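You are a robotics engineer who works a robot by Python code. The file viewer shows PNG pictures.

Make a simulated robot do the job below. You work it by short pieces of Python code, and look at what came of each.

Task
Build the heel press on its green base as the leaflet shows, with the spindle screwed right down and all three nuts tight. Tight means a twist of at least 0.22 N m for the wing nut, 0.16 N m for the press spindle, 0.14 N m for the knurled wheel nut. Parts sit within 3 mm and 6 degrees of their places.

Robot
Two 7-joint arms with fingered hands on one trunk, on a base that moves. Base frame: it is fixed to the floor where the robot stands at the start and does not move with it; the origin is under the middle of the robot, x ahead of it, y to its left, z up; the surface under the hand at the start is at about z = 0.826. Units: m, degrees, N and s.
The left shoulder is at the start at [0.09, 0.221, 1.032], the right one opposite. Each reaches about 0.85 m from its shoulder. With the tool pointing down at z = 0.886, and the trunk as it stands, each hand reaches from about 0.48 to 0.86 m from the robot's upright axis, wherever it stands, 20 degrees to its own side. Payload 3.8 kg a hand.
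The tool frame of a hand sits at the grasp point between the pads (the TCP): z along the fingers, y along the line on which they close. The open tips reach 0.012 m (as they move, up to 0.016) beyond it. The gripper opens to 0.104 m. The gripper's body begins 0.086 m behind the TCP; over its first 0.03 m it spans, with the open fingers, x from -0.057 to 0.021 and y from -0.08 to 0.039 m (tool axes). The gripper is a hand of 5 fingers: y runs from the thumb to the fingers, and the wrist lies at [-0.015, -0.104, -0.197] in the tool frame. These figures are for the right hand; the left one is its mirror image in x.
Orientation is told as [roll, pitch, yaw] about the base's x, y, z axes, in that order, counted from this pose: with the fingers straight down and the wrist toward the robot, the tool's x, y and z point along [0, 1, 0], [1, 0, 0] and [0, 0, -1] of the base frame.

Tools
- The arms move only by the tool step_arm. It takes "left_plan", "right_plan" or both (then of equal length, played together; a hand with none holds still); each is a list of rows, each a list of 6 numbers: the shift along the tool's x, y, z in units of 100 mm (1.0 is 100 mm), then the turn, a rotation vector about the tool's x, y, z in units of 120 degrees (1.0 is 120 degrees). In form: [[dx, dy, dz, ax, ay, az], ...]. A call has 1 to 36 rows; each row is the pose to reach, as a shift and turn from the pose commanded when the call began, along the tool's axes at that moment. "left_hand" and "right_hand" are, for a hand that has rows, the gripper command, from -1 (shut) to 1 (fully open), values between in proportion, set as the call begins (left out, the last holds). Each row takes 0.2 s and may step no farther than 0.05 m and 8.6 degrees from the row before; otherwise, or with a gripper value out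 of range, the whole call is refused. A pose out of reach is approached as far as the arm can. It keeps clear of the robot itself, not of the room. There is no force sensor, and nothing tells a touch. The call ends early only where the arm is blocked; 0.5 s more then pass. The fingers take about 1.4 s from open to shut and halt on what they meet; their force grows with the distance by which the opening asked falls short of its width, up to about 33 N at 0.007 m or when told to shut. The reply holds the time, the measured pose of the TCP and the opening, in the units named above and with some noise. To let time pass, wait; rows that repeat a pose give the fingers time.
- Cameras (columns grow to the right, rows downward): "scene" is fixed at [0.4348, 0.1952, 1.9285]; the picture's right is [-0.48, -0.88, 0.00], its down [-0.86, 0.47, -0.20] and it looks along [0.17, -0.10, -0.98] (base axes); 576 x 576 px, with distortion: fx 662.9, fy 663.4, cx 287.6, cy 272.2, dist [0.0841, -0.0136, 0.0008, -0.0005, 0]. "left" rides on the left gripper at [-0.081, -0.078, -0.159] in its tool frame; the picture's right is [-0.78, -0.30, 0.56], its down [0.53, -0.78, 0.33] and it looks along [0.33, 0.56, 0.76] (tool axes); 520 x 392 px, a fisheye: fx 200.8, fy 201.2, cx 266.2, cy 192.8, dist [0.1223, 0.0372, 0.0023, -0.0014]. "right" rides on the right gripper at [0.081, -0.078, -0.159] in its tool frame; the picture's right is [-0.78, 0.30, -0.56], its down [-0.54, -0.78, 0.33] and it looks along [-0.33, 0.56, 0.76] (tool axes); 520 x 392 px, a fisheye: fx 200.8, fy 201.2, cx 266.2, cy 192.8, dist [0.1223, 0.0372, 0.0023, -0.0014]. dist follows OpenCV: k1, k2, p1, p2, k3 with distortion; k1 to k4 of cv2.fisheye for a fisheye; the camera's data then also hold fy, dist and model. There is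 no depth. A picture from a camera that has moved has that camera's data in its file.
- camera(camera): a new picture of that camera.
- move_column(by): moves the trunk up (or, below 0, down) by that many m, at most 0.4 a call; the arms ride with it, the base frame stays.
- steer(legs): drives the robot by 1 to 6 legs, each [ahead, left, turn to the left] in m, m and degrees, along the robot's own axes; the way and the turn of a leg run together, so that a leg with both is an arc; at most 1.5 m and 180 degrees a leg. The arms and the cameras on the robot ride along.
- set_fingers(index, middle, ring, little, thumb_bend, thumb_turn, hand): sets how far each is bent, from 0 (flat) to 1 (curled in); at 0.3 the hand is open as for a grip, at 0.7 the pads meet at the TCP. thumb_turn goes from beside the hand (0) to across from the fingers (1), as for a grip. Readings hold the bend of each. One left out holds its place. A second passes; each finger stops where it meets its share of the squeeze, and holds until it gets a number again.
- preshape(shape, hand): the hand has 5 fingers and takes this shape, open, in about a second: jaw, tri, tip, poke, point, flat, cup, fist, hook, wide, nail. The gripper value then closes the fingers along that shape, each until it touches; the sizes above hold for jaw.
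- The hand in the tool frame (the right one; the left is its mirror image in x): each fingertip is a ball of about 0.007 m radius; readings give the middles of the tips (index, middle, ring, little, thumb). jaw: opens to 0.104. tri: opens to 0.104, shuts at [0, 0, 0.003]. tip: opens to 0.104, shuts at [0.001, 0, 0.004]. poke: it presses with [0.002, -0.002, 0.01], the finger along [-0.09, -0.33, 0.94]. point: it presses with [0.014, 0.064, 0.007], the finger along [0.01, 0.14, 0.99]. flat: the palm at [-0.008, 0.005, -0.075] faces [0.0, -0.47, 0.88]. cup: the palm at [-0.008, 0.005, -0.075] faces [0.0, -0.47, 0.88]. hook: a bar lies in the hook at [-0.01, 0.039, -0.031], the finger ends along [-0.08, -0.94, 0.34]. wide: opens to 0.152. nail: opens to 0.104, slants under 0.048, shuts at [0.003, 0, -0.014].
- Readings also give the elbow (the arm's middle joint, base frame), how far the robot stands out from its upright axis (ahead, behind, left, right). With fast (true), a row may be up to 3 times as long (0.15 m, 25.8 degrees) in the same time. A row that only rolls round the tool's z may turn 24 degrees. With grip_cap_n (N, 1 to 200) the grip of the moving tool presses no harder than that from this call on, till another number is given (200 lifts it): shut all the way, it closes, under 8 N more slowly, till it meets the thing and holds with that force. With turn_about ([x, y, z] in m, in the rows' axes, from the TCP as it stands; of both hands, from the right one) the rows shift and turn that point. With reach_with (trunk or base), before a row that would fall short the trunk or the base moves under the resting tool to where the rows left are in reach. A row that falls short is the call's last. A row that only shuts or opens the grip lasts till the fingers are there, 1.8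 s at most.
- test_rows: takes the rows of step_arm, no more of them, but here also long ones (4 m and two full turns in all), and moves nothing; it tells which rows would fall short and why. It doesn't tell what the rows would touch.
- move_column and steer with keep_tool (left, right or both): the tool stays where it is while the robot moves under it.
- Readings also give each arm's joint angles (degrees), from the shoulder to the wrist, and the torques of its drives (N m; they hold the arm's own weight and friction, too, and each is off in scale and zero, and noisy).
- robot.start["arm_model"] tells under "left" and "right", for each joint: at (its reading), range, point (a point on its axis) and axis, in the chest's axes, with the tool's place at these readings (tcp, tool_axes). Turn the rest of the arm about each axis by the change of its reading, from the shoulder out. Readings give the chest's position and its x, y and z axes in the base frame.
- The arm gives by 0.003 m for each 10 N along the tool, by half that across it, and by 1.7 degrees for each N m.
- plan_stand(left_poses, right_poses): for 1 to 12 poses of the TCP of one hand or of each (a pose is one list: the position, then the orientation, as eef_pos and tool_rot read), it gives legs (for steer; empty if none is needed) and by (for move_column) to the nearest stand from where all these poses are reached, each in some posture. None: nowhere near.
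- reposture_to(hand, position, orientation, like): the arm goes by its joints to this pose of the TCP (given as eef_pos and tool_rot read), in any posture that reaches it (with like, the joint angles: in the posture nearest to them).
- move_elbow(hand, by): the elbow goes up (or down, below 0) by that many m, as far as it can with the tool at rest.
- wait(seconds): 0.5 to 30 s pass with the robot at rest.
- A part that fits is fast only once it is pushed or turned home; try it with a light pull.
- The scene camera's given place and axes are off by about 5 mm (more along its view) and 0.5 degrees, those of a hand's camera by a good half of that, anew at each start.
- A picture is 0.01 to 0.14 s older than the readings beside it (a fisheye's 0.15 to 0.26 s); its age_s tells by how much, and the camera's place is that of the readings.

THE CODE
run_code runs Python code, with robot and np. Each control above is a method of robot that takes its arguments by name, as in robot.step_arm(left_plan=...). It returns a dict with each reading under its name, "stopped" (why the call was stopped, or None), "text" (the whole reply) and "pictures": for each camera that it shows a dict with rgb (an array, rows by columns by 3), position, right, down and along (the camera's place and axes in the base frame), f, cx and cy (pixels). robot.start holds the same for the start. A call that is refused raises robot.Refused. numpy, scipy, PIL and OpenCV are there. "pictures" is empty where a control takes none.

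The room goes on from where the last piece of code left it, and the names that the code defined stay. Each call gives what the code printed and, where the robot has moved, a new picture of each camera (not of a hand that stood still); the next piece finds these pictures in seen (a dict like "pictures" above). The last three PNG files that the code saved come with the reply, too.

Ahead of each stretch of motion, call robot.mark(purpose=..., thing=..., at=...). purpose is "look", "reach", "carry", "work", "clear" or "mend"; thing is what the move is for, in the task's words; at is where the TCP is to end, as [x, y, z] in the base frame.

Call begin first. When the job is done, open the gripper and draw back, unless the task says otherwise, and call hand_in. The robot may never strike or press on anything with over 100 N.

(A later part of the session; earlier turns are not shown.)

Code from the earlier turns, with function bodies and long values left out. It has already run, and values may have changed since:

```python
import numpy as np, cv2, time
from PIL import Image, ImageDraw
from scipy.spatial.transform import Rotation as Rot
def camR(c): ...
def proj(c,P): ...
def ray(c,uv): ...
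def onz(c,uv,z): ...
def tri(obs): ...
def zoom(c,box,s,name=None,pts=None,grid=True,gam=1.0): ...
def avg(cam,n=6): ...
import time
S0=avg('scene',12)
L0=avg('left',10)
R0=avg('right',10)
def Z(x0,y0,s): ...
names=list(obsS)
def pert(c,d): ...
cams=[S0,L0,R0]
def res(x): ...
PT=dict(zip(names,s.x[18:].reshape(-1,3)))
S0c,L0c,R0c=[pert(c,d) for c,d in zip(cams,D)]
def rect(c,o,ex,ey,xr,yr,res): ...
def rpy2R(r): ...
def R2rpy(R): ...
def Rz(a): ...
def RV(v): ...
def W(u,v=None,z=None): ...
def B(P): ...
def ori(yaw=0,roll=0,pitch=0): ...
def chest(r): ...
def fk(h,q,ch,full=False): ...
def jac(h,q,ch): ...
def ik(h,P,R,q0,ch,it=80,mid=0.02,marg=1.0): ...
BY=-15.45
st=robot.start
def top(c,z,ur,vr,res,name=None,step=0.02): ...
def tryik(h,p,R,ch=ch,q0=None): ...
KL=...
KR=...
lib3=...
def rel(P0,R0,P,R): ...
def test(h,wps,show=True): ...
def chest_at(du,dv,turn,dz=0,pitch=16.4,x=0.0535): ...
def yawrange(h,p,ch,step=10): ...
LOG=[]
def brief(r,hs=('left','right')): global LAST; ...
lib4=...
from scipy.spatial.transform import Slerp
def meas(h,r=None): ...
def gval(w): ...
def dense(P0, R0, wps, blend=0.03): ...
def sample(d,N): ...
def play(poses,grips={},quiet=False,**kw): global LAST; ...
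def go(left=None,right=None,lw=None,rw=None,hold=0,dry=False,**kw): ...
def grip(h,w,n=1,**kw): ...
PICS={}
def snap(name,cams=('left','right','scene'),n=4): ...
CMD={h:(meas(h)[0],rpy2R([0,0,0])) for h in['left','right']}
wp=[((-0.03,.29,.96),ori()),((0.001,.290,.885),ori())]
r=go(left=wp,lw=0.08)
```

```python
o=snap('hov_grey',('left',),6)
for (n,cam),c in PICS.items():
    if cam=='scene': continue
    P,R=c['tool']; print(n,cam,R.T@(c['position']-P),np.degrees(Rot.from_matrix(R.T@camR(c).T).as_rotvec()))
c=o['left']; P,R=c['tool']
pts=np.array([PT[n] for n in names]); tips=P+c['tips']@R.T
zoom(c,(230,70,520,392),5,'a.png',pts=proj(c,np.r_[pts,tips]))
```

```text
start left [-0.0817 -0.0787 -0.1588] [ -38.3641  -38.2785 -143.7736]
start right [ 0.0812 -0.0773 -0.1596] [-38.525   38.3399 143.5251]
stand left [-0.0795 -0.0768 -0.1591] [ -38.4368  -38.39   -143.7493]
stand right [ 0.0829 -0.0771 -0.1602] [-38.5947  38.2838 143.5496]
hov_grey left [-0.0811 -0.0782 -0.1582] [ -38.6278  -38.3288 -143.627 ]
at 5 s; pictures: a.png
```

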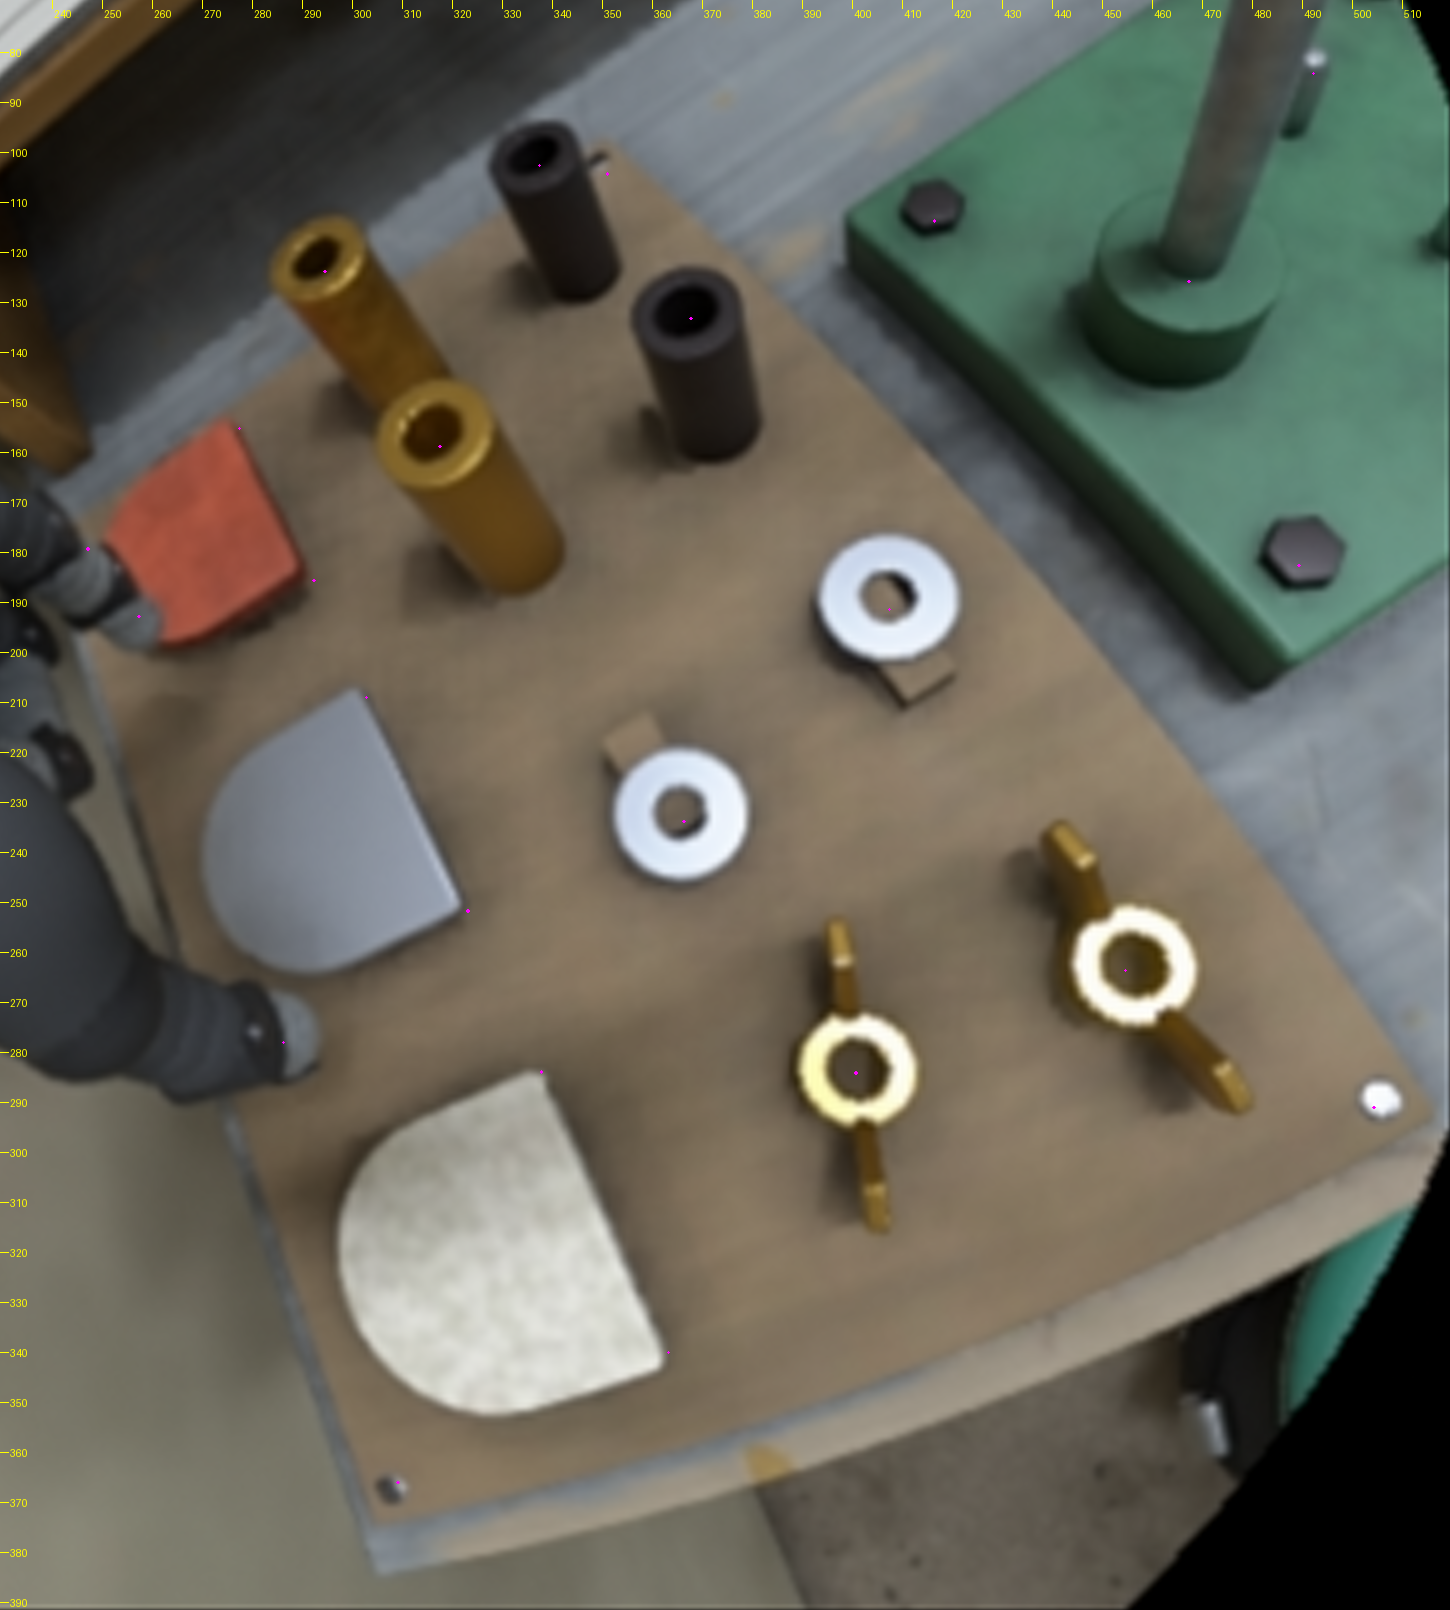

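```python
lib5=r'''
from scipy.ndimage import map_coordinates, gaussian_filter
from matplotlib.path import Path as MPath
''' if 0 else r'''
from scipy.ndimage import map_coordinates, gaussian_filter
def circ(r,n=32): a=np.arange(n)*2*np.pi/n; return np.c_[r*np.cos(a),r*np.sin(a)]
def polyl(V,n=6,m=0.15):
    V=np.asarray(V,float); t=np.linspace(m,1-m,n)[:,None]
    return np.vstack([V[i]*(1-t)+V[(i+1)%len(V)]*t for i in range(len(V))]),np.vstack([np.tile(V[(i+1)%len(V)]-V[i],(n,1)) for i in range(len(V))]),V
def circl(r,c=(0,0),n=28):
    p=circ(1,n); return p*r+np.asarray(c),np.c_[-p[:,1],p[:,0]],p*r+np.asarray(c)
def rectl(a,b,n=8,m=0.12,c=(0,0)): return polyl(np.array([[a,-b],[a,b],[-a,b],[-a,-b]])+np.asarray(c),n,m)
def heell(w,v0,v1,vc):
    a=np.linspace(0.08,np.pi-0.08,20); arc=np.c_[w*np.cos(a),vc+(v1-vc)*np.sin(a)]; ta=np.c_[-w*np.sin(a),(v1-vc)*np.cos(a)]
    t=np.linspace(.15,.9,5); s=np.linspace(-.85,.85,10)
    p=np.vstack([np.c_[w+0*t,v0+(vc-v0)*t],arc,np.c_[-w+0*t,v0+(vc-v0)*t],np.c_[w*s,v0+0*s]])
    T=np.vstack([np.tile([0,1.],(5,1)),ta,np.tile([0,-1.],(5,1)),np.tile([1.,0],(10,1))])
    return p,T,np.vstack([[w,v0],arc,[-w,v0]])
class TrackDict(dict):
    used=None
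    def __getitem__(s,k):
        if s.used is not None: s.used.add(k)
        return dict.__getitem__(s,k)
def inpoly(p,V):
    x=p[...,0][...,None]; y=p[...,1][...,None]; A=V; Bq=np.roll(V,-1,0)
    c=((A[:,1]>y)!=(Bq[:,1]>y))&(x<(Bq[:,0]-A[:,0])*(y-A[:,1])/(Bq[:,1]-A[:,1]+1e-15)+A[:,0])
    return c.sum(-1)%2==1
# a solid: f(PAR) -> dict(o=origin(bench),R=3x3,z0,z1,out=loop,holes=[loops],r=radius or None,top,bot,sil)
def samples(S,cb):
    R=S['R']; o=S['o']; cl=R.T@(cb-o); Ps=[];Ts=[];Ok=[]
    def add(l,z,ok=True):
        Ps.append(np.c_[l[0],np.full(len(l[0]),z)]); Ts.append(np.c_[l[1],np.zeros(len(l[0]))]); Ok.append(np.ones(len(l[0]),bool)&ok)
    l=S['out']; nrm=np.c_[l[1][:,1],-l[1][:,0]]; front=((cl[:2]-l[0])*nrm).sum(1)>0
    above=cl[2]>S['z1']
    if S.get('top',1):
        ok=np.ones(len(front),bool) if above else front
        if S.get('top',1)==2: ok=ok&~front
        add(l,S['z1'],ok)
    if S.get('top',1) or S.get('hl',0):
        for hl in S.get('holes',[]): add(hl,S['z1'],above)
    if S.get('bot',0): add(l,S['z0'],front if cl[2]>S['z0'] else True)
    if S.get('sil',0):
        r=S['r']; d=np.hypot(*cl[:2]); a=np.arctan2(cl[1],cl[0]); b=np.arccos(min(r/d,1)); n=S['sil']
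        zz=S['z0']+(S['z1']-S['z0'])*np.linspace(.1,.9,n)
        for sg in(1,-1):
            Ps.append(np.c_[np.full(n,r*np.cos(a+sg*b)),np.full(n,r*np.sin(a+sg*b)),zz]); Ts.append(np.tile([0,0,1.],(n,1))); Ok.append(np.full(n,d>1.5*r))
    if not Ps: return np.zeros((0,3)),np.zeros((0,3)),np.zeros(0,bool)
    T=np.vstack(Ts); T=T/np.linalg.norm(T,axis=1)[:,None]
    return np.vstack(Ps)@R.T+o,T@R.T,np.concatenate(Ok)
def occl(S,P,cb,grow=0.0008):
    R=S['R']; p=(P-S['o'])@R; c=R.T@(cb-S['o']); d=c-p; L=np.linalg.norm(d,axis=1)
    with np.errstate(all='ignore'):
        t0=(S['z0']-p[:,2])/d[:,2]; t1=(S['z1']-p[:,2])/d[:,2]
    lo=np.maximum(np.minimum(t0,t1),0.002/L); hi=np.minimum(np.maximum(t0,t1),1); res=np.zeros(len(P),bool)
    V=S['out'][2]; rad=np.linalg.norm(V,axis=1).max()+grow
    tc=np.clip(-(p[:,:2]*d[:,:2]).sum(1)/((d[:,:2]**2).sum(1)+1e-12),lo,hi)
    m=(hi>lo)&(np.linalg.norm(p[:,:2]+tc[:,None]*d[:,:2],axis=1)<rad)
    if not m.any(): return res
    if S.get('r') and not S.get('holes'): return m
    t=lo[m,None]+(hi-lo)[m,None]*np.linspace(0,1,9); t=np.c_[t,tc[m]]; q=p[m,None,:2]+t[...,None]*d[m,None,:2]
    ins=inpoly(q,V*(1+grow/np.linalg.norm(V,axis=1))[:,None])
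    for hl in S.get('holes',[]): ins&=~inpoly(q,hl[2])
    res[m]=ins.any(1); return res
def mask(c):
    if 'mask' in c: return c['mask']
    H,Wd=c['rgb'].shape[:2]; m=np.zeros((H,Wd),np.uint8)
    def caps(a,b,ra,rb):
        for t in np.linspace(0,1,14):
            p=a*(1-t)+b*t; X=camR(c)@(p-c['position'])
            if X[2]<0.02: continue
            uv=proj(c,p); rr=c['f']*(ra*(1-t)+rb*t)/(np.linalg.norm(X) if c['cam']!='scene' else X[2])
            if np.abs(uv).max()<3000: cv2.circle(m,(int(uv[0]),int(uv[1])),int(rr+1),1,-1)
    if c['cam']!='scene':
        f=(lambda p:p) if c['cam']=='left' else (lambda p:np.c_[532.4-np.array(p)[:,0],np.array(p)[:,1]])
        cv2.fillPoly(m,[np.array(f([(-20,235),(108,226),(160,176),(205,155),(235,160),(252,200),(252,240),(250,280),(215,275),(195,266),(165,312),(165,348),(135,392),(-20,392)]),np.int32)],1)
        P,R=c['tool']; tp=proj(c,P+c['tips']@R.T); k=np.array(f([(222,172),(228,245)]),float)
        for i in range(5):
            a=k[0] if i<4 else k[1]
            for t in np.linspace(0,1,12):
                q=a*(1-t)+tp[i]*t; cv2.circle(m,(int(q[0]),int(q[1])),int((17 if i<4 else 33)*(1-t)+(10 if i<4 else 12)*t),1,-1)
        g=c['rgb'].sum(2)<12; yy,xx=np.mgrid[:H,:Wd]; m[cv2.dilate((g&(np.hypot(xx-c['cx'],yy-c['cy'])>240)).astype(np.uint8),np.ones((9,9),np.uint8))>0]=1
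    rd=c.get('rd')
    if rd is not None:
        for h in('left','right'):
            if h==c['cam']: continue
            P,R=meas(h,rd); sx=1 if h=='right' else -1; T=lambda x,y,z:P+R@np.array([sx*x,y,z]); el=np.array(rd[h+'_elbow'])
            wr=T(-.015,-.104,-.197); caps(wr,T(-.017,.0,-.08),.06,.048); caps(wr,T(-.015,-.15,-.25),.07,.07); caps(T(-.015,-.15,-.25),el,.055,.06); caps(wr,T(.081,-.078,-.17),.025,.033)
            for i,tp in enumerate(rd[h+'_fingertips']): caps(P+R@np.array(tp),T(tp[0]*sx,.035,-.07) if i<4 else T(0,-.05,-.09),.011,.016 if i<4 else .025)
    m[:3]=1;m[-3:]=1;m[:,:3]=1;m[:,-3:]=1
    c['mask']=m>0; return c['mask']
def cpar(c): return ['%s.c%d'%(c['cam'],i) for i in range(6)],['%s.%s.c%d'%(c['name'],c['cam'],i) for i in range(6)]
def camc(c,P=None):
    P=PAR if P is None else P; a,b=cpar(c); d=np.array([P.get(k,0.) for k in a])+np.array([P.get(k,0.) for k in b])
    R=camR(c); Rn=(R.T@Rot.from_rotvec(d[3:]).as_matrix()).T; o=dict(c)
    o['position']=np.asarray(c['position'])+R.T@d[:3]; o['right'],o['down'],o['along']=Rn; return o
def measure(c,names,rng,occ=None):
    cc=camc(c); cb=B(cc['position']); SS={n:SOL[n](PAR) for n in set(names)|set(occ or [])}; mk=mask(c); out=[]
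    if 'sm' not in c: c['sm']=[__import__('scipy.ndimage').ndimage.spline_filter(c['rgb'][...,k].astype(float),3) for k in range(3)]
    for n in names:
        P,T,ok=samples(SS[n],cb)
        if not ok.any(): continue
        X=(W(P)-cc['position'])@camR(cc).T; ok&=X[:,2]>0.15*np.linalg.norm(X,axis=1)
        uv=proj(cc,W(P)); tt=proj(cc,W(P+T*1e-4))-uv; tl=np.linalg.norm(tt,axis=1); tt/=tl[:,None]+1e-12; nn=np.c_[-tt[:,1],tt[:,0]]
        ok&=(uv[:,0]>3)&(uv[:,1]>3)&(uv[:,0]<mk.shape[1]-4)&(uv[:,1]<mk.shape[0]-4)
        i=np.where(ok)[0]; i=i[~mk[uv[i,1].round().astype(int),uv[i,0].round().astype(int)]]
        for m_,S in SS.items():
            if m_!=n and len(i) and not S.get('noocc'): i=i[~occl(S,P[i],cb)]
        if not len(i): continue
        s=np.arange(-rng-0.5,rng+0.51,0.125); q=uv[i,None,None]+s[None,:,None,None]*nn[i,None,None]+np.array([-.6,0,.6])[None,None,:,None]*tt[i,None,None]
        v=np.stack([map_coordinates(k,[q[...,1],q[...,0]],order=3,prefilter=False,mode='nearest').mean(-1) for k in c['sm']],-1)
        g=np.linalg.norm(v[:,8:]-v[:,:-8],axis=-1); s=s[4:-4]
        pk=np.zeros_like(g,bool); pk[:,1:-1]=(g[:,1:-1]>=g[:,:-2])&(g[:,1:-1]>g[:,2:])
        sc=np.where(pk,g*np.exp(-0.5*(s/(0.7*rng))**2),0); j=np.clip(sc.argmax(1),1,len(s)-2); a=np.arange(len(i))
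        den=g[a,j-1]-2*g[a,j]+g[a,j+1]; off=s[j]+0.125*np.clip(0.5*(g[a,j-1]-g[a,j+1])/np.minimum(den,-1e-9),-1,1)
        good=(sc[a,j]>0)&(g[a,j]>7); sp=np.median(np.linalg.norm(np.diff(uv[i],axis=0),axis=1)) if len(i)>1 else 2
        w=np.minimum(g[a,j]/30,1)*np.sqrt(min(1,sp/2.5))*SS[n].get('w',1)
        if good.any(): out.append(dict(c=c,n=n,i=i[good],uv=(uv[i]+off[:,None]*nn[i])[good],nn=nn[i][good],w=w[good]))
    return out
def solve(M,free,prior,iters=4,cs=0.35,sig=0.35):
    idx={k:j for j,k in enumerate(free)}; nf=len(free)
    for it in range(iters):
        H=np.zeros((nf,nf)); g=np.zeros(nf); cache={}; rs={}
        for m in M:
            c=m['c']; key=(c['name'],c['cam'])
            if key not in cache: cache[key]=camc(c)
            cc=cache[key]; cb=B(cc['position']); PAR.used=set(); S=SOL[m['n']](PAR); used=[k for k in PAR.used if k in idx]; PAR.used=None
            P=W(samples(S,cb)[0][m['i']]); uv=proj(cc,P); r=((uv-m['uv'])*m['nn']).sum(1); m['r']=r
            G=np.stack([((proj(cc,P+e*1e-5)-uv)*m['nn']).sum(1)/1e-5 for e in np.eye(3)],1); cols=[];J=[]
            for k in used:
                x=PAR[k]; PAR[k]=x+1e-5; P2=W(samples(SOL[m['n']](PAR),cb)[0][m['i']]); PAR[k]=x
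                cols.append(idx[k]); J.append((G*(P2-P)).sum(1)/1e-5)
            Rc=camR(cc); Gc=G@Rc.T; X=(P-cc['position'])@Rc.T; Jc=np.c_[-Gc,np.cross(Gc,X)]
            for ks in cpar(c):
                for j,k in enumerate(ks):
                    if k in idx: cols.append(idx[k]); J.append(Jc[:,j])
            if not cols: continue
            J=np.array(J).T; w=(m['w']/sig)**2/(1+(r/cs)**2)
            H[np.ix_(cols,cols)]+=J.T@(J*w[:,None]); g[cols]+=J.T@(w*r)
        for k,j in idx.items():
            mu,sd=prior(k); H[j,j]+=1/sd**2; g[j]+=(PAR.get(k,0.)-mu)/sd**2
        dx=-np.linalg.solve(H,g)
        for k,j in idx.items(): PAR[k]=PAR.get(k,0.)+dx[j]
    return dict(zip(free,np.sqrt(np.diag(np.linalg.inv(H)))))
def prior(k):
    if k in PRI: return PRI[k]
    t=k.split('.')
    if t[-1][0]=='c' and t[-1][1:].isdigit():
        i=int(t[-1][1:])
        if len(t)==2: return (0,(0.005 if i<3 else 0.009) if t[0]=='scene' else (0.002 if i<3 else 0.005))
        return (0,IMGSD[0] if i<3 else IMGSD[1])
    raise KeyError(k)
def usedpar(names):
    PAR.used=set(); [SOL[n](PAR) for n in names]; u=sorted(PAR.used); PAR.used=None; return u
def fit(pics,free,rngs=(3,2,1.5),only=None,verbose=True):
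    for rng in rngs:
        M=[]
        for c in pics: M+=measure(c,[n for n in c['sol'] if only is None or n in only],rng,c['sol'])
        sd=solve(M,free,prior,iters=3,cs=max(0.35,rng*0.25))
    if verbose:
        for c in pics:
            r=np.concatenate([m['r'] for m in M if m['c'] is c] or [[0]]); print(c['name'],c['cam'],len(r),'med|r| %.2f'%np.median(np.abs(r)),np.round(1000*np.array([PAR.get(k,0) for k in cpar(c)[1]]),2))
    return sd,M
def overlay(c,box,s,name,names=None,extra=None,gam=1.0):
    cc=camc(c); cb=B(cc['position']); SS={n:SOL[n](PAR) for n in c['sol']}; pts=[]; mk=mask(c)
    for n in (c['sol'] if names is None else names):
        P,T,ok=samples(SOL[n](PAR),cb); P=P[ok]
        for m_,S in SS.items():
            if m_!=n and len(P) and not S.get('noocc'): P=P[~occl(S,P,cb)]
        if len(P): pts.append(proj(cc,W(P)))
    if extra is not None: pts.append(proj(cc,W(np.array(extra,float).reshape(-1,3))))
    return zoom(c,box,s,name,pts=np.vstack(pts) if pts else None,gam=gam)
def par(**kw):
    for k,v in kw.items():
        v,sd=v if isinstance(v,tuple) else (v,0.004)
        PAR[k]=v; PRI[k]=(v,sd)
def show(keys,sd=None): print('; '.join('%s %.2f%s'%(k,PAR[k]*1000 if not k.endswith(('_a','_tx','_ty')) else np.degrees(PAR[k]),'' if sd is None or k not in sd else '±%.2f'%(sd[k]*1000 if not k.endswith(('_a','_tx','_ty')) else np.degrees(sd[k]))) for k in keys))
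def rz(a): c,s=np.cos(a),np.sin(a); return np.array([[c,-s,0],[s,c,0],[0,0,1.]])
'''
open('lib5.py','w').write(lib5); exec(lib5)
PAR=TrackDict(); PRI={}; SOL={}; IMGSD=[0.0005,0.0015]
par(B_u=0.,B_v=0.,B_a=(0.,.01),zP=0.832,zB=0.8175,pa=.065,pb=.11,ps=.0803,zC=.851,rC=.016,rP=.006,zS=.998,zT=1.023,rT=.005,ba=.0503,bb=.0965,zb=.837,rb=.0075,
    LB_u=.001,LB_v=.235,LBa=.14,LBb=.105,RB_u=.111,RB_v=-.2325,RBa=.25,RBb=.105,zN=.852,rN=.003)
def onbase(p,u,v): R=rz(p['B_a']); return dict(o=np.array([p['B_u'],p['B_v'],0])+R@np.array([u,v,0]),R=R)
SOL['plate']=lambda p:dict(onbase(p,0,0),z0=.815,z1=p['zP'],out=rectl(p['pa'],p['pb'],16,.08),top=1,w=.6)
SOL['LB']=lambda p:dict(onbase(p,p['LB_u'],p['LB_v']),z0=.81,z1=p['zB'],out=rectl(p['LBa'],p['LBb'],16,.05),w=.4,noocc=1)
SOL['RB']=lambda p:dict(onbase(p,p['RB_u'],p['RB_v']),z0=.81,z1=p['zB'],out=rectl(p['RBa'],p['RBb'],16,.05),w=.4,noocc=1)
hexv=lambda r,a0=0:np.c_[r*np.cos(np.arange(6)*np.pi/3+a0),r*np.sin(np.arange(6)*np.pi/3+a0)]
for su in(1,-1):
    for sv in(1,-1): SOL['bolt%d%d'%(su,sv)]=lambda p,su=su,sv=sv:dict(onbase(p,su*p['ba'],sv*p['bb']),z0=p['zP'],z1=p['zb'],out=polyl(hexv(p['rb']),2,.3),top=2,bot=1)
for nm,sv in(('L',1),('R',-1)):
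    SOL['col'+nm]=lambda p,sv=sv:dict(onbase(p,0,sv*p['ps']),z0=p['zP'],z1=p['zC'],out=circl(p['rC']),r=p['rC'],sil=3,w=.7)
    SOL['post'+nm]=lambda p,sv=sv:dict(onbase(p,0,sv*p['ps']),z0=p['zC'],z1=p['zS'],out=circl(p['rP']),r=p['rP'],sil=22,top=0)
    SOL['thr'+nm]=lambda p,sv=sv:dict(onbase(p,0,sv*p['ps']),z0=p['zS'],z1=p['zT'],out=circl(p['rT'],n=16),r=p['rT'],sil=5,top=2)
par(n1u=.020,n1v=.028,n3u=.0335,n3v=-.0167,n4u=.017,n4v=-.0315)
for k in('n1','n3','n4'):
    for su in(1,-1): SOL[k+'%d'%su]=lambda p,k=k,su=su:dict(onbase(p,su*p[k+'u'],p[k+'v']),z0=p['zP'],z1=p['zN'],out=circl(p['rN'],n=10),r=p['rN'],sil=3,top=0,bot=1)
FIX=list(SOL)
def pose(p,n):
    R=rz(p[n+'_a']) if n+'_a' in p else np.eye(3)
    if n+'_tx' in p: R=Rot.from_rotvec([p[n+'_tx'],p[n+'_ty'],0]).as_matrix()@R
    return dict(o=np.array([p[n+'_u'],p[n+'_v'],p[n+'_z']]),R=R)
def inst(n,kind,u,v,z,a=None,sd=.004,tilt=None):
    par(**{n+'_u':(u,sd),n+'_v':(v,sd),n+'_z':(z,sd)})
    if a is not None: par(**{n+'_a':(a,.05)})
    if tilt is not None: par(**{n+'_tx':(0.,tilt),n+'_ty':(0.,tilt)})
    SOL[n]=lambda p:dict(pose(p,n),**KIND[kind](p))
par(hw=.029,hl=.028,hc=0.,rBr=.012,hBr=.06,iBr=.0068,rBk=.011,hBk=.048,iBk=.0068,rWa=.013,iWa=.0055,rWn=.0105,iWn=.0055,hs=.0803,hr=.007,
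    ye=.1,yw=.047,yf=.04,yt=.018,yo=.023,yq=.011,uw=.022,ul=.1,uq=.0125,ut=.008,ew=.02,el=.1,em=.0085,et=.02,rWh=.0525,iWh=.0065,rOg=.012,hOg=.012,qR=.018,rR=.0125,rKn=.017)
KIND=dict(heel=lambda p:dict(z0=-.005,z1=0,out=heell(p['hw'],-p['hl'],p['hl'],p['hc'])),
 brass=lambda p:dict(z0=-p['hBr'],z1=0,out=circl(p['rBr']),r=p['rBr'],holes=[circl(p['iBr'],n=16)],sil=8,top=2),
 black=lambda p:dict(z0=-p['hBk'],z1=0,out=circl(p['rBk']),r=p['rBk'],holes=[circl(p['iBk'],n=16)],sil=8,top=2,bot=1),
 washer=lambda p:dict(z0=-.003,z1=0,out=circl(p['rWa']),r=p['rWa'],holes=[circl(p['iWa'],n=16)]),
 wing=lambda p:dict(z0=-.012,z1=0,out=circl(p['rWn']),r=p['rWn'],holes=[circl(p['iWn'],n=16)]),
 yellow=lambda p:dict(z0=-.006,z1=0,out=polyl([[p['yt'],-p['ye']],[p['yw'],-p['yf']],[p['yw'],p['yf']],[p['yt'],p['ye']],[-p['yt'],p['ye']],[-p['yw'],p['yf']],[-p['yw'],-p['yf']],[-p['yt'],-p['ye']]],8),
    holes=[circl(p['hr'],(0,p['hs']),16),circl(p['hr'],(0,-p['hs']),16),polyl([[p['yo'],-p['yq']],[p['yo'],p['yq']],[p['yq'],p['yo']],[-p['yq'],p['yo']],[-p['yo'],p['yq']],[-p['yo'],-p['yq']],[-p['yq'],-p['yo']],[p['yq'],-p['yo']]],3,.25)]),
 blue=lambda p:dict(z0=-p['ut'],z1=0,out=rectl(p['uw'],p['ul'],14,.2),holes=[circl(p['hr'],(0,p['hs']),16),circl(p['hr'],(0,-p['hs']),16),rectl(p['uq'],p['uq'],5,.2)]),
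 green=lambda p:dict(z0=-p['et'],z1=0,out=rectl(p['ew'],p['el'],14,.2),holes=[circl(p['hr'],(0,p['hs']),16),circl(p['hr'],(0,-p['hs']),16),circl(p['em'],n=16)]),
 wheel=lambda p:dict(z0=-.014,z1=0,out=circl(p['rWh'],n=48),r=p['rWh'],holes=[circl(p['iWh'],n=16)],top=2),
 orange=lambda p:dict(z0=-p['hOg'],z1=0,out=circl(p['rOg']),r=p['rOg']),
 ram=lambda p:dict(z0=-.012,z1=0,out=rectl(p['qR'],p['qR'],7)))
for n,k,u,v,z,a in [('grey','heel',.0015,.2935,.829,0.),('red','heel',.095,.293,.831,0.),('white','heel',-.092,.293,.829,0.),('br1','brass',.1051,.2171,.878,None),('br2','brass',.0447,.2171,.878,None),
  ('bk1','black',.1046,.1616,.866,None),('bk2','black',.044,.1615,.866,None),('wa1','washer',-.031,.2164,.827,None),('wa2','washer',-.015,.1587,.827,None),('wn1','wing',-.0877,.2111,.828,None),('wn2','wing',-.0931,.1617,.828,None),
  ('yel','yellow',.29,-.2368,.832,0.),('blu','blue',.202,-.2315,.830,0.),('grn','green',.1277,-.2315,.838,0.),('whl','wheel',.0238,-.1956,.83,None),('org','orange',-.0944,-.2921,.828,None),('ram','ram',-.0471,-.3002,.876,0.)]: inst(n,k,u,v,z,a)
STATE=list(SOL)
for (n,cam),c in PICS.items(): c['sol']=list(STATE); c['rd']={'start':st,'stand':LOG[1],'hov_grey':LOG[2]}[n]
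for cam,c0,c1 in zip(['scene','left','right'],cams,[S0c,L0c,R0c]):
    R=camR(c0); d=np.r_[R@(c1['position']-c0['position']),Rot.from_matrix(R@camR(c1).T).as_rotvec()]
    for i in range(6): PAR['%s.c%d'%(cam,i)]=d[i]
ALL=list(PICS.values())
cp=[k for cam in['scene','left','right'] for k in cpar({'cam':cam,'name':''})[0]]
ip=[k for c in ALL if c['cam']!='scene' for k in cpar(c)[1]]
t0=time.time()
IMGSD=[0.003,0.01]
sd,M=fit([c for c in ALL if c['cam']!='scene'],ip,(5,3)); IMGSD=[0.0005,0.0015]
sd,M=fit(ALL,cp+ip+usedpar(STATE),(2.5,2,1.5,1.2)); print(time.time()-t0)
show(cp,sd); show(usedpar(STATE),sd)
overlay(PICS['hov_grey','left'],(230,70,520,392),4,'a.png')
```

```text
start left 1294 med|r| 0.32 [ 0.12 -0.39  0.96 -1.13  1.9  -1.36]
start right 1307 med|r| 0.32 [ 1.45  0.88  0.61  2.24 -1.53 -0.35]
stand left 1247 med|r| 0.32 [ 0.63 -1.89  0.65 -2.49  4.3  -0.44]
stand right 1348 med|r| 0.33 [ 0.19  1.96  0.65  2.5  -0.98  0.27]
hov_grey left 649 med|r| 0.39 [-0.81  0.06  5.5   1.74 13.98 -2.28]
start scene 1393 med|r| 0.12 [0 0 0 0 0 0]
start left 1238 med|r| 0.20 [-0.38  0.3  -0.1   0.67 -1.45  0.22]
start right 1276 med|r| 0.18 [ 0.18 -0.23  0.06  0.32  0.33  0.29]
stand left 1198 med|r| 0.19 [ 0.3  -0.37 -0.45 -0.26  1.09  0.27]
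stand right 1321 med|r| 0.17 [-0.14  0.18 -0.05 -0.06 -0.31 -0.48]
stand scene 1351 med|r| 0.13 [0 0 0 0 0 0]
hov_grey left 622 med|r| 0.13 [ 0.13  0.22  0.73 -0.14  1.2  -0.72]
33.35167598724365
scene.c0 -1.45±1.06; scene.c1 5.24±1.23; scene.c2 9.77±1.54; scene.c3 3.57±0.92; scene.c4 0.72±0.70; scene.c5 6.96±1.93; left.c0 0.80±0.93; left.c1 2.54±0.89; left.c2 2.94±0.89; left.c3 2.95±1.49; left.c4 9.45±1.17; left.c5 -2.53±1.78; right.c0 0.68±0.94; right.c1 -0.78±0.92; right.c2 0.16±0.97; right.c3 2.87±1.72; right.c4 0.16±1.36; right.c5 -2.12±1.83
B_a 0.09±0.12; B_u -0.77±0.77; B_v 0.78±0.76; LB_u 1.21±0.36; LB_v 233.13±0.40; LBa 141.22±0.38; LBb 104.00±0.27; RB_u 110.85±0.40; RB_v -232.51±0.52; RBa 248.93±0.46; RBb 106.30±0.36; ba 50.28±0.10; bb 96.31±0.15; bk1_u 104.67±0.86; bk1_v 161.47±0.85; bk1_z 864.23±0.80; bk2_u 44.36±0.84; bk2_v 161.32±0.81; bk2_z 864.15±0.80; blu_a 0.10±0.15; blu_u 202.18±0.99; blu_v -231.18±0.96; blu_z 829.62±0.94; br1_u 104.26±0.91; br1_v 216.63±0.87; br1_z 878.67±0.81; br2_u 43.95±0.89; br2_v 216.57±0.84; br2_z 878.54±0.81; el 100.44±0.20; em 8.39±0.13; et 20.00±4.00; ew 19.79±0.13; grey_a 0.19±0.30; grey_u 1.27±0.96; grey_v 291.80±0.88; grey_z 830.59±0.87; grn_a 0.02±0.15; grn_u 127.87±0.95; grn_v -231.64±0.90; grn_z 837.12±0.93; hBk 45.62±0.29; hBr 60.02±4.00; hOg 12.00±4.00; hc -1.30±0.37; hl 27.79±0.07; hr 6.46±0.05; hs 80.39±0.15; hw 28.89±0.07; iBk 6.34±0.07; iBr 6.24±0.06; iWa 5.45±0.05; iWh 6.55±0.09; iWn 5.48±0.05; n1u 19.76±0.14; n1v 27.30±0.14; n3u 34.00±0.16; n3v -17.07±0.14; n4u 17.06±0.18; n4v -32.01±0.16; org_u -94.62±1.02; org_v -290.10±1.29; org_z 827.96±2.86; pa 64.09±0.15; pb 108.26±0.19; ps 80.32±0.12; qR 18.10±0.15; rBk 10.69±0.05; rBr 11.62±0.06; rC 15.73±0.10; rN 3.82±0.06; rOg 10.69±0.11; rP 5.82±0.04; rT 4.09±0.09; rWa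 12.78±0.04; rWh 52.23±0.14; rWn 9.57±0.04; ram_a 0.44±0.75; ram_u -46.29±1.06; ram_v -300.70±1.18; ram_z 872.89±2.22; rb 7.28±0.08; red_a 0.11±0.34; red_u 94.32±0.98; red_v 291.86±0.92; red_z 833.88±0.86; ul 100.24±0.20; uq 12.77±0.12; ut 8.00±4.00; uw 22.05±0.12; wa1_u -31.15±0.87; wa1_v 215.58±0.83; wa1_z 828.26±0.89; wa2_u -14.96±0.83; wa2_v 158.12±0.80; wa2_z 828.31±0.83; white_a -0.07±0.29; white_u -92.46±0.95; white_v 291.30±0.88; white_z 832.53±0.84; whl_u 23.59±0.88; whl_v -194.29±0.83; whl_z 833.06±0.95; wn1_u -87.74±0.87; wn1_v 210.30±0.83; wn1_z 829.62±0.86; wn2_u -93.45±0.83; wn2_v 161.11±0.81; wn2_z 829.84±0.82; ye 100.53±0.20; yel_a 0.14±0.13; yel_u 290.50±1.06; yel_v -236.84±1.06; yel_z 831.40±0.96; yf 40.12±0.50; yo 22.99±0.14; yq 12.11±0.22; yt 18.03±0.21; yw 46.26±0.14; zB 818.65±0.95; zC 854.61±0.82; zN 852.00±4.00; zP 834.73±0.80; zS 997.98±4.00; zT 1023.72±0.79; zb 837.99±0.81
at 5 s; pictures: a.png
```

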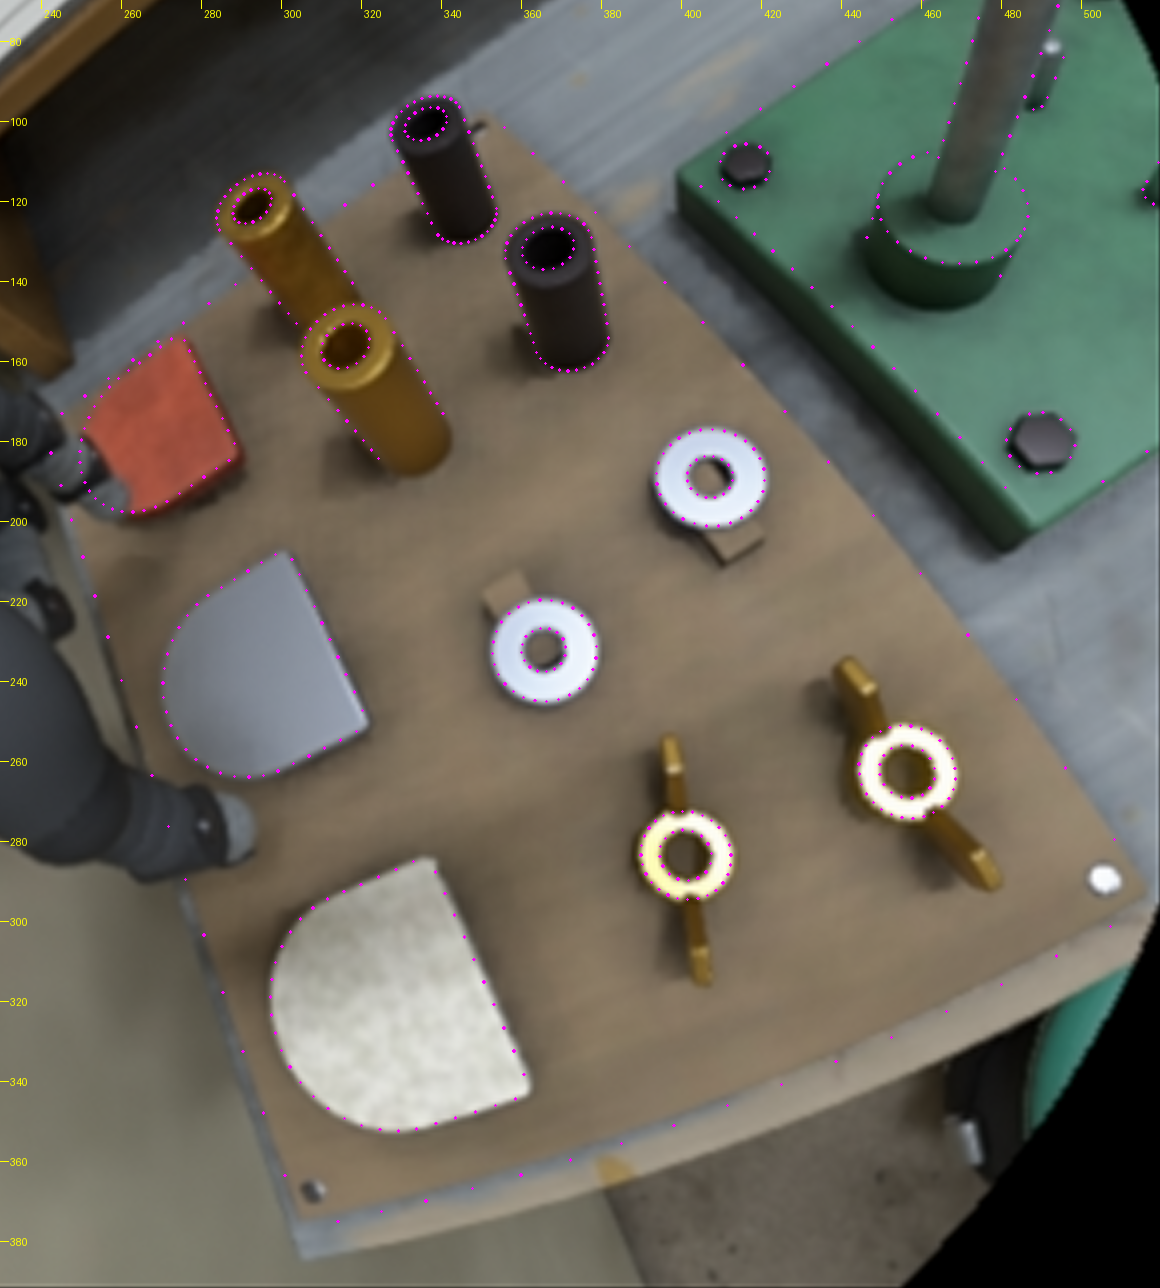

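```python
r=robot.camera(camera='left'); print([k for k in r])
def ballpts(cc,Pw,r=0.007,n=24):
    d=Pw-cc['position']; d/=np.linalg.norm(d); a=np.cross(d,[0,0,1.]); a/=np.linalg.norm(a); b=np.cross(d,a); q=circ(r,n)
    return proj(cc,Pw+q[:,:1]*a+q[:,1:]*b)
MOUNT={}
def mounts():
    for h in('left','right'):
        L=[c for c in PICS.values() if c['cam']==h and c['name']!='stand']
        MOUNT[h]=(np.mean([c['tool'][1].T@(c['position']-c['tool'][0]) for c in L],0),Rot.from_matrix([c['tool'][1].T@camR(c).T for c in L]).mean().as_matrix())
mounts()
def toolof(c):
    # tool pose from the picture's camera data, with that picture's own correction
    P={k:PAR.get(k,0.) for k in cpar(c)[1]}; cc=camc(c,P); t,Rm=MOUNT[c['cam']]; R=camR(cc).T@Rm.T
    return cc['position']-R@t,R
def sheet(ims,name,cols=None):
    cols=cols or len(ims); w=max(i.width for i in ims); h=max(i.height for i in ims); o=Image.new('RGB',(w*cols,h*((len(ims)+cols-1)//cols)))
    for k,i in enumerate(ims): o.paste(i,(w*(k%cols),h*(k//cols)))
    o.save(name)
ims=[]
for key in [('hov_grey','left'),('stand','left'),('start','right')]:
    c=PICS[key]; cc=camc(c); P,R=toolof(c)
    for i in(0,4):
        Pw=P+R@c['tips'][i]; uv=proj(cc,Pw).round().astype(int)
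        ims.append(zoom(c,(uv[0]-20,uv[1]-18,uv[0]+20,uv[1]+18),11,pts=ballpts(cc,Pw),gam=.8))
sheet([ims[i] for i in(0,2,4,1,3,5)],'a.png',3)
```

```text
['stopped', 'text', 'taken', 'pictures']
at 5 s; pictures: a.png
```

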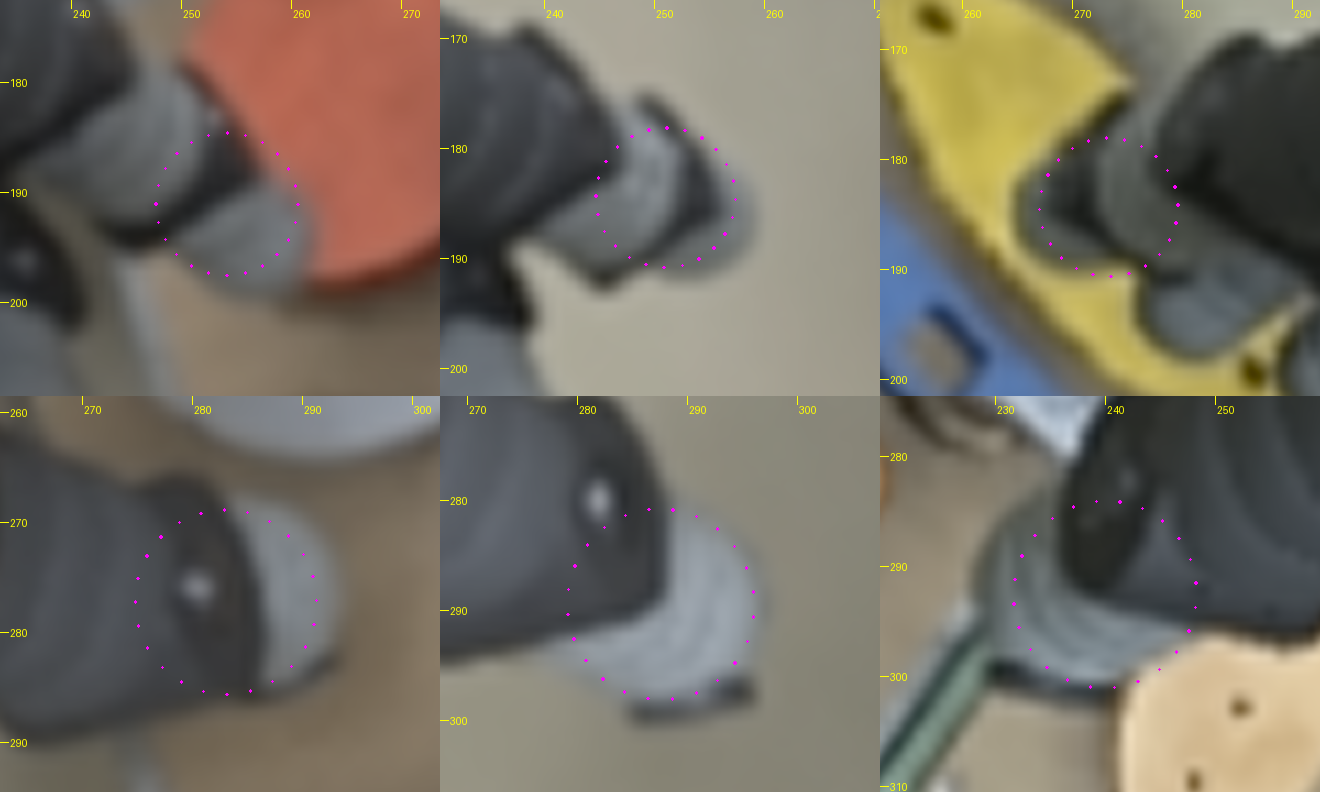

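```python
_snap=snap
def snap(name,cams=('left','right','scene'),n=3):
    o=_snap(name,cams,n)
    for c in o.values(): c['sol']=list(STATE); c['rd']=LOG[-1]
    return o
for k in('LB','RB'): STATE.remove(k); FIX.remove(k)
for c in PICS.values(): c['sol']=[n for n in c['sol'] if n not in('LB','RB')]
def pos(n): return np.array([PAR[n+'_u'],PAR[n+'_v'],PAR[n+'_z']])
def showtool(c):
    P,R=toolof(c); print(c['name'],c['cam'],'tool',np.round(B(P)*1000,1),np.round(R2rpy(R)-[0,0,BY],2),'| read',np.round(B(c['tool'][0])*1000,1),'| cmd',np.round(B(CMD[c['cam']][0])*1000,1),np.round(R2rpy(CMD[c['cam']][1])-[0,0,BY],2))
c=PICS['hov_grey','left']; showtool(c); CMD['left']=toolof(c)
g=pos('grey')+[0.0006,-0.0025,0]; g[2]=0.832
robot.mark(purpose='reach',thing='grey heel plate',at=list(W(g)))
go(left=[(g,ori(),0.02)])
r=grip('left',0.0,grip_cap_n=15); print(r['left_fingertips'],r['left_bend'])
o=snap('grey_grip',('left',)); c=o['left']
sd,M=fit([c],cpar(c)[1],(2.5,1.5),only=[n for n in STATE if n!='grey']); showtool(c)
overlay(c,(220,130,400,330),5,'a.png')
```

```text
hov_grey left tool [  3.3 290.7 885.3] [-0.07 -0.12  0.25] | read [  2.8 290.1 886.2] | cmd [  1. 290. 885.] [ 0.  0. -0.]
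t 6.1 stopped None
left [0.0003 0.2882 0.8378] [-0.1  -0.1  -0.25] w 0.0818 q [ 96.  69. -77.  94.  80. -57.  11.] el [-0.43  0.33  1.01]
  err mm [-1.6 -1.1  5.8] deg [-0.1  -0.1  -0.25]
t 6.8 stopped None
left [0.0013 0.2871 0.839 ] [-0.1  -0.3  -0.25] w 0.0523 q [ 96.  69. -77.  94.  80. -57.  11.] el [-0.43  0.33  1.01]
  err mm [-0.6 -2.2  7. ] deg [-0.1  -0.3  -0.25]
[[-0.0001, 0.032, 0.0041], [0.009, -0.0033, -0.0542], [0.0246, -0.0075, -0.0615], [0.0352, -0.0067, -0.0668], [-0.0002, -0.0353, 0.0028]] [0.5, 0.97, 0.99, 1.0, 0.51, 1.0]
grey_grip left 513 med|r| 0.18 [ 1.39  0.35 -0.97 -1.82 -0.7  -1.32]
grey_grip left tool [  0.4 287.5 838. ] [-0.   -0.46 -0.27] | read [  1.3 287.1 839. ] | cmd [  1.9 289.3 832. ] [ 0.  0. -0.]
at 7 s; pictures: scene, left, a.png
```

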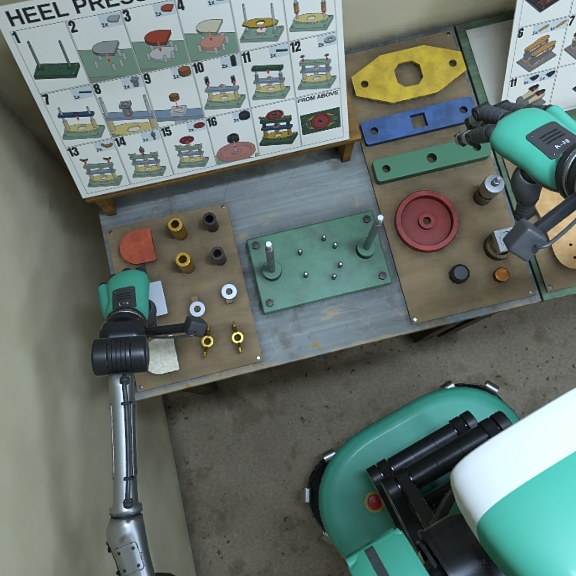

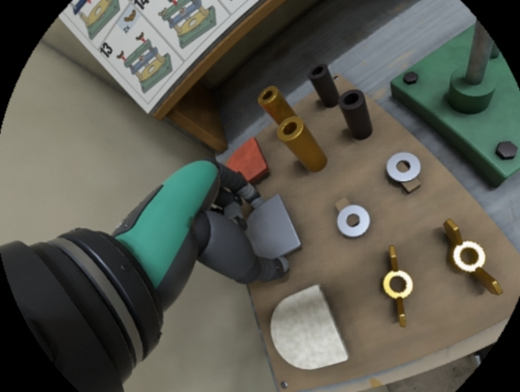

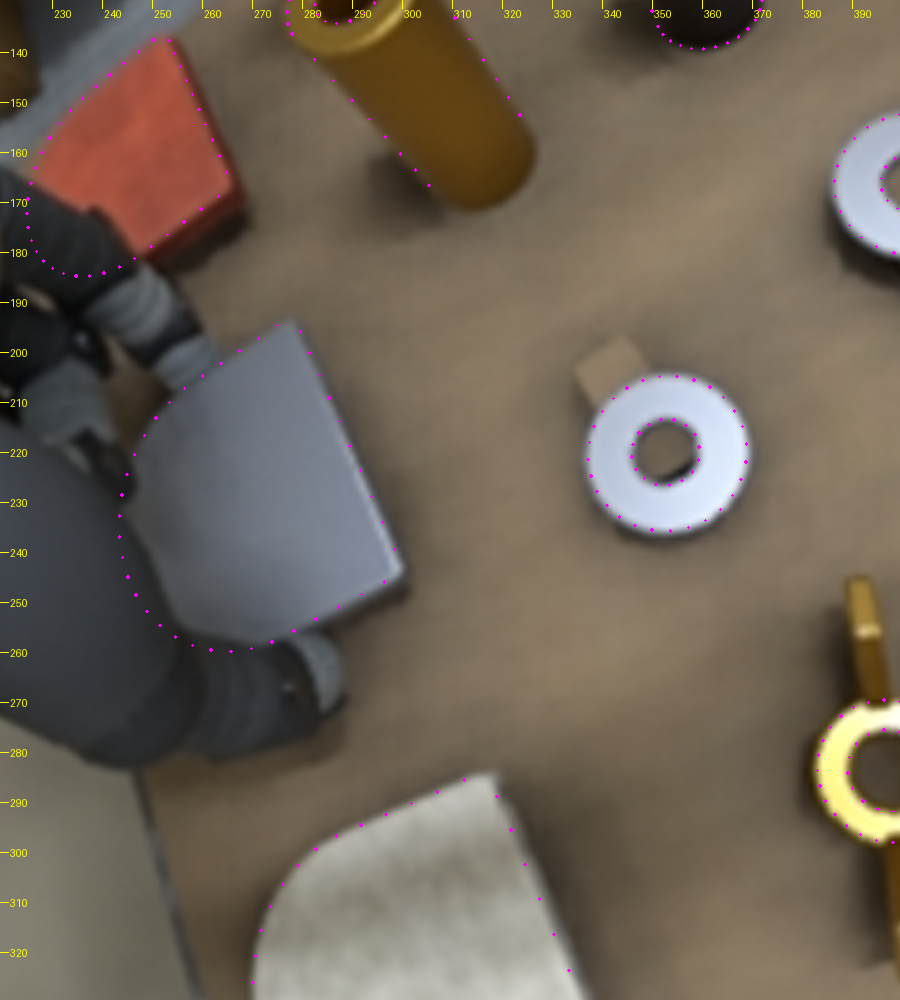

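```python
for d in LOG[1:]: print(d['t'],d['left_eef_pos'],d['left_joint angles'],d['left_joint torques'],d['chest position'],d['chest axes'][0])
print(LOG[3]['text'][:300])
def tipviews(c,name='a.png',idx=(0,4),s=14,hw=24):
    cc=camc(c); P,R=toolof(c); ims=[]
    for i in idx:
        Pw=P+R@c['tips'][i]; uv=proj(cc,Pw).round().astype(int); print('tip',i,np.round(B(Pw)*1000,1))
        ims.append(zoom(c,(uv[0]-hw,uv[1]-hw,uv[0]+hw,uv[1]+hw),s,pts=ballpts(cc,Pw),gam=.7))
    sheet(ims,name)
tipviews(c)
for d in LOG[2:]:
    P,R=fk('left',d['left_joint angles'],chest(d)); print('fk',B(P)*1000)
```

```text
2.6 [0.5087, 0.341, 1.1891] [135.4, 68.9, -57.5, 96.8, 90.0, -115.2, 27.0] [6.58, -5.48, 4.6, -1.17, -0.35, 0.63, -0.08] [0.1237, -0.0197, 1.0428] [0.9593, -0.0001, -0.2824]
5.1 [0.7023, 0.3127, 0.8862] [101.9, 68.3, -75.7, 92.9, 82.7, -63.5, 10.1] [10.46, -0.09, 8.38, 0.43, -0.21, 0.76, -0.05] [0.1246, -0.0202, 1.0417] [0.9586, 0.0, -0.2848]
6.1 [0.6994, 0.3116, 0.8378] [96.3, 69.1, -76.9, 94.2, 80.4, -57.1, 10.6] [7.01, -0.38, 4.69, 0.12, -0.08, -0.18, -0.18] [0.1245, -0.0199, 1.042] [0.959, 0.0001, -0.2835]
6.8 [0.7001, 0.3102, 0.839] [96.3, 69.1, -76.9, 94.3, 80.4, -57.1, 10.6] [4.92, 1.05, 3.61, 0.42, -0.25, -0.39, -0.16] [0.1245, -0.02, 1.0418] [0.9589, 0.0001, -0.2838]
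t: 6.1
left_eef_pos: [0.6994, 0.3116, 0.8378]
left_tool_rot: [-0.1, -0.1, -15.7]
left_width: 0.0818
left_shape: tip
left_bend: [0.39, 0.93, 0.95, 0.96, 0.39, 0.99]
left_fingertips: [[-0.0001, 0.047, 0.0037], [0.0092, -0.0036, -0.0476], [0.0253, -0.0065, -0.0545], [0.0368, -0.0079, -0.0616], [0.0006,
tip 0 [ 32.4 287.3 834.1]
tip 4 [-34.9 287.5 834.9]
fk [  1.2976 290.6691 886.557 ]
fk [  0.9288 287.9214 838.0957]
fk [  0.8395 287.0739 837.7964]
at 7 s; pictures: a.png
```

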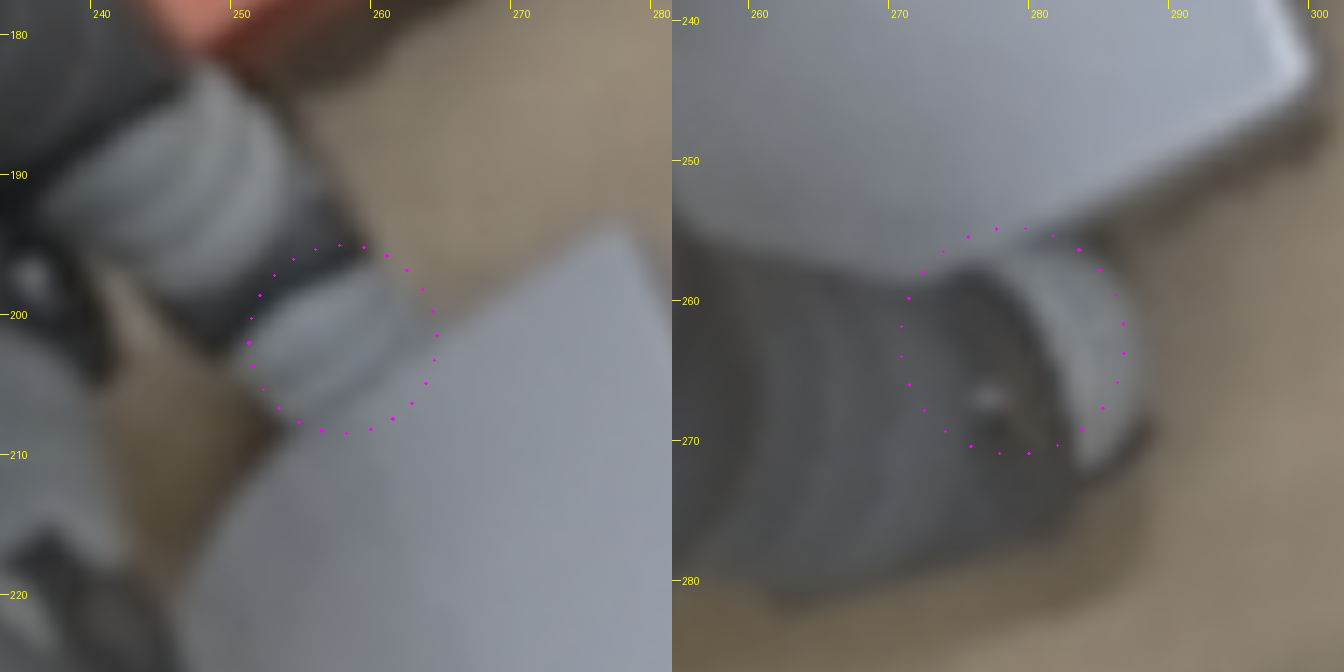

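```python
robot.mark(purpose='carry',thing='grey heel plate',at=list(W(0,-0.0025,.85)))
p=B(CMD['left'][0]); 
r=go(left=[((p[0],p[1],.855),ori(),0.012),((-0.02,p[1]-.005,.905),ori(),0.03)]); print(r['left_fingertips'],r['left_joint torques'])
o=snap('grey_up',('left','scene')); c=o['left']
for k in o.values(): k['sol'].remove('grey')
sd,M=fit([c],cpar(c)[1],(2.5,1.5)); showtool(c)
overlay(c,(220,130,400,330),5,'a.png',gam=.8)
```

```text
t 8.3 stopped None
left [-0.0207  0.2836  0.9055] [ 0.1   0.1  -0.15] w 0.0218 q [101.  72. -72.  98.  83. -67.  11.] el [-0.45  0.33  1.03]
  err mm [-0.7 -0.7  0.5] deg [ 0.1   0.1  -0.15]
[[-0.0018, 0.0076, -0.0012], [0.0092, -0.0022, -0.0588], [0.0247, -0.0042, -0.066], [0.0371, -0.0044, -0.0693], [-0.0009, -0.0093, 0.0002]] [10.67, -0.27, 8.89, -0.34, -0.2, 0.79, -0.09]
grey_up left 616 med|r| 0.15 [ 2.73  1.43 -0.31  1.81 -0.63 -1.93]
grey_up left tool [-21.5 283.8 904.7] [ 0.1  -0.07 -0.21] | read [-20.7 283.6 905.5] | cmd [-20.  284.3 905. ] [ 0.  0. -0.]
at 8 s; pictures: scene, left, a.png
```

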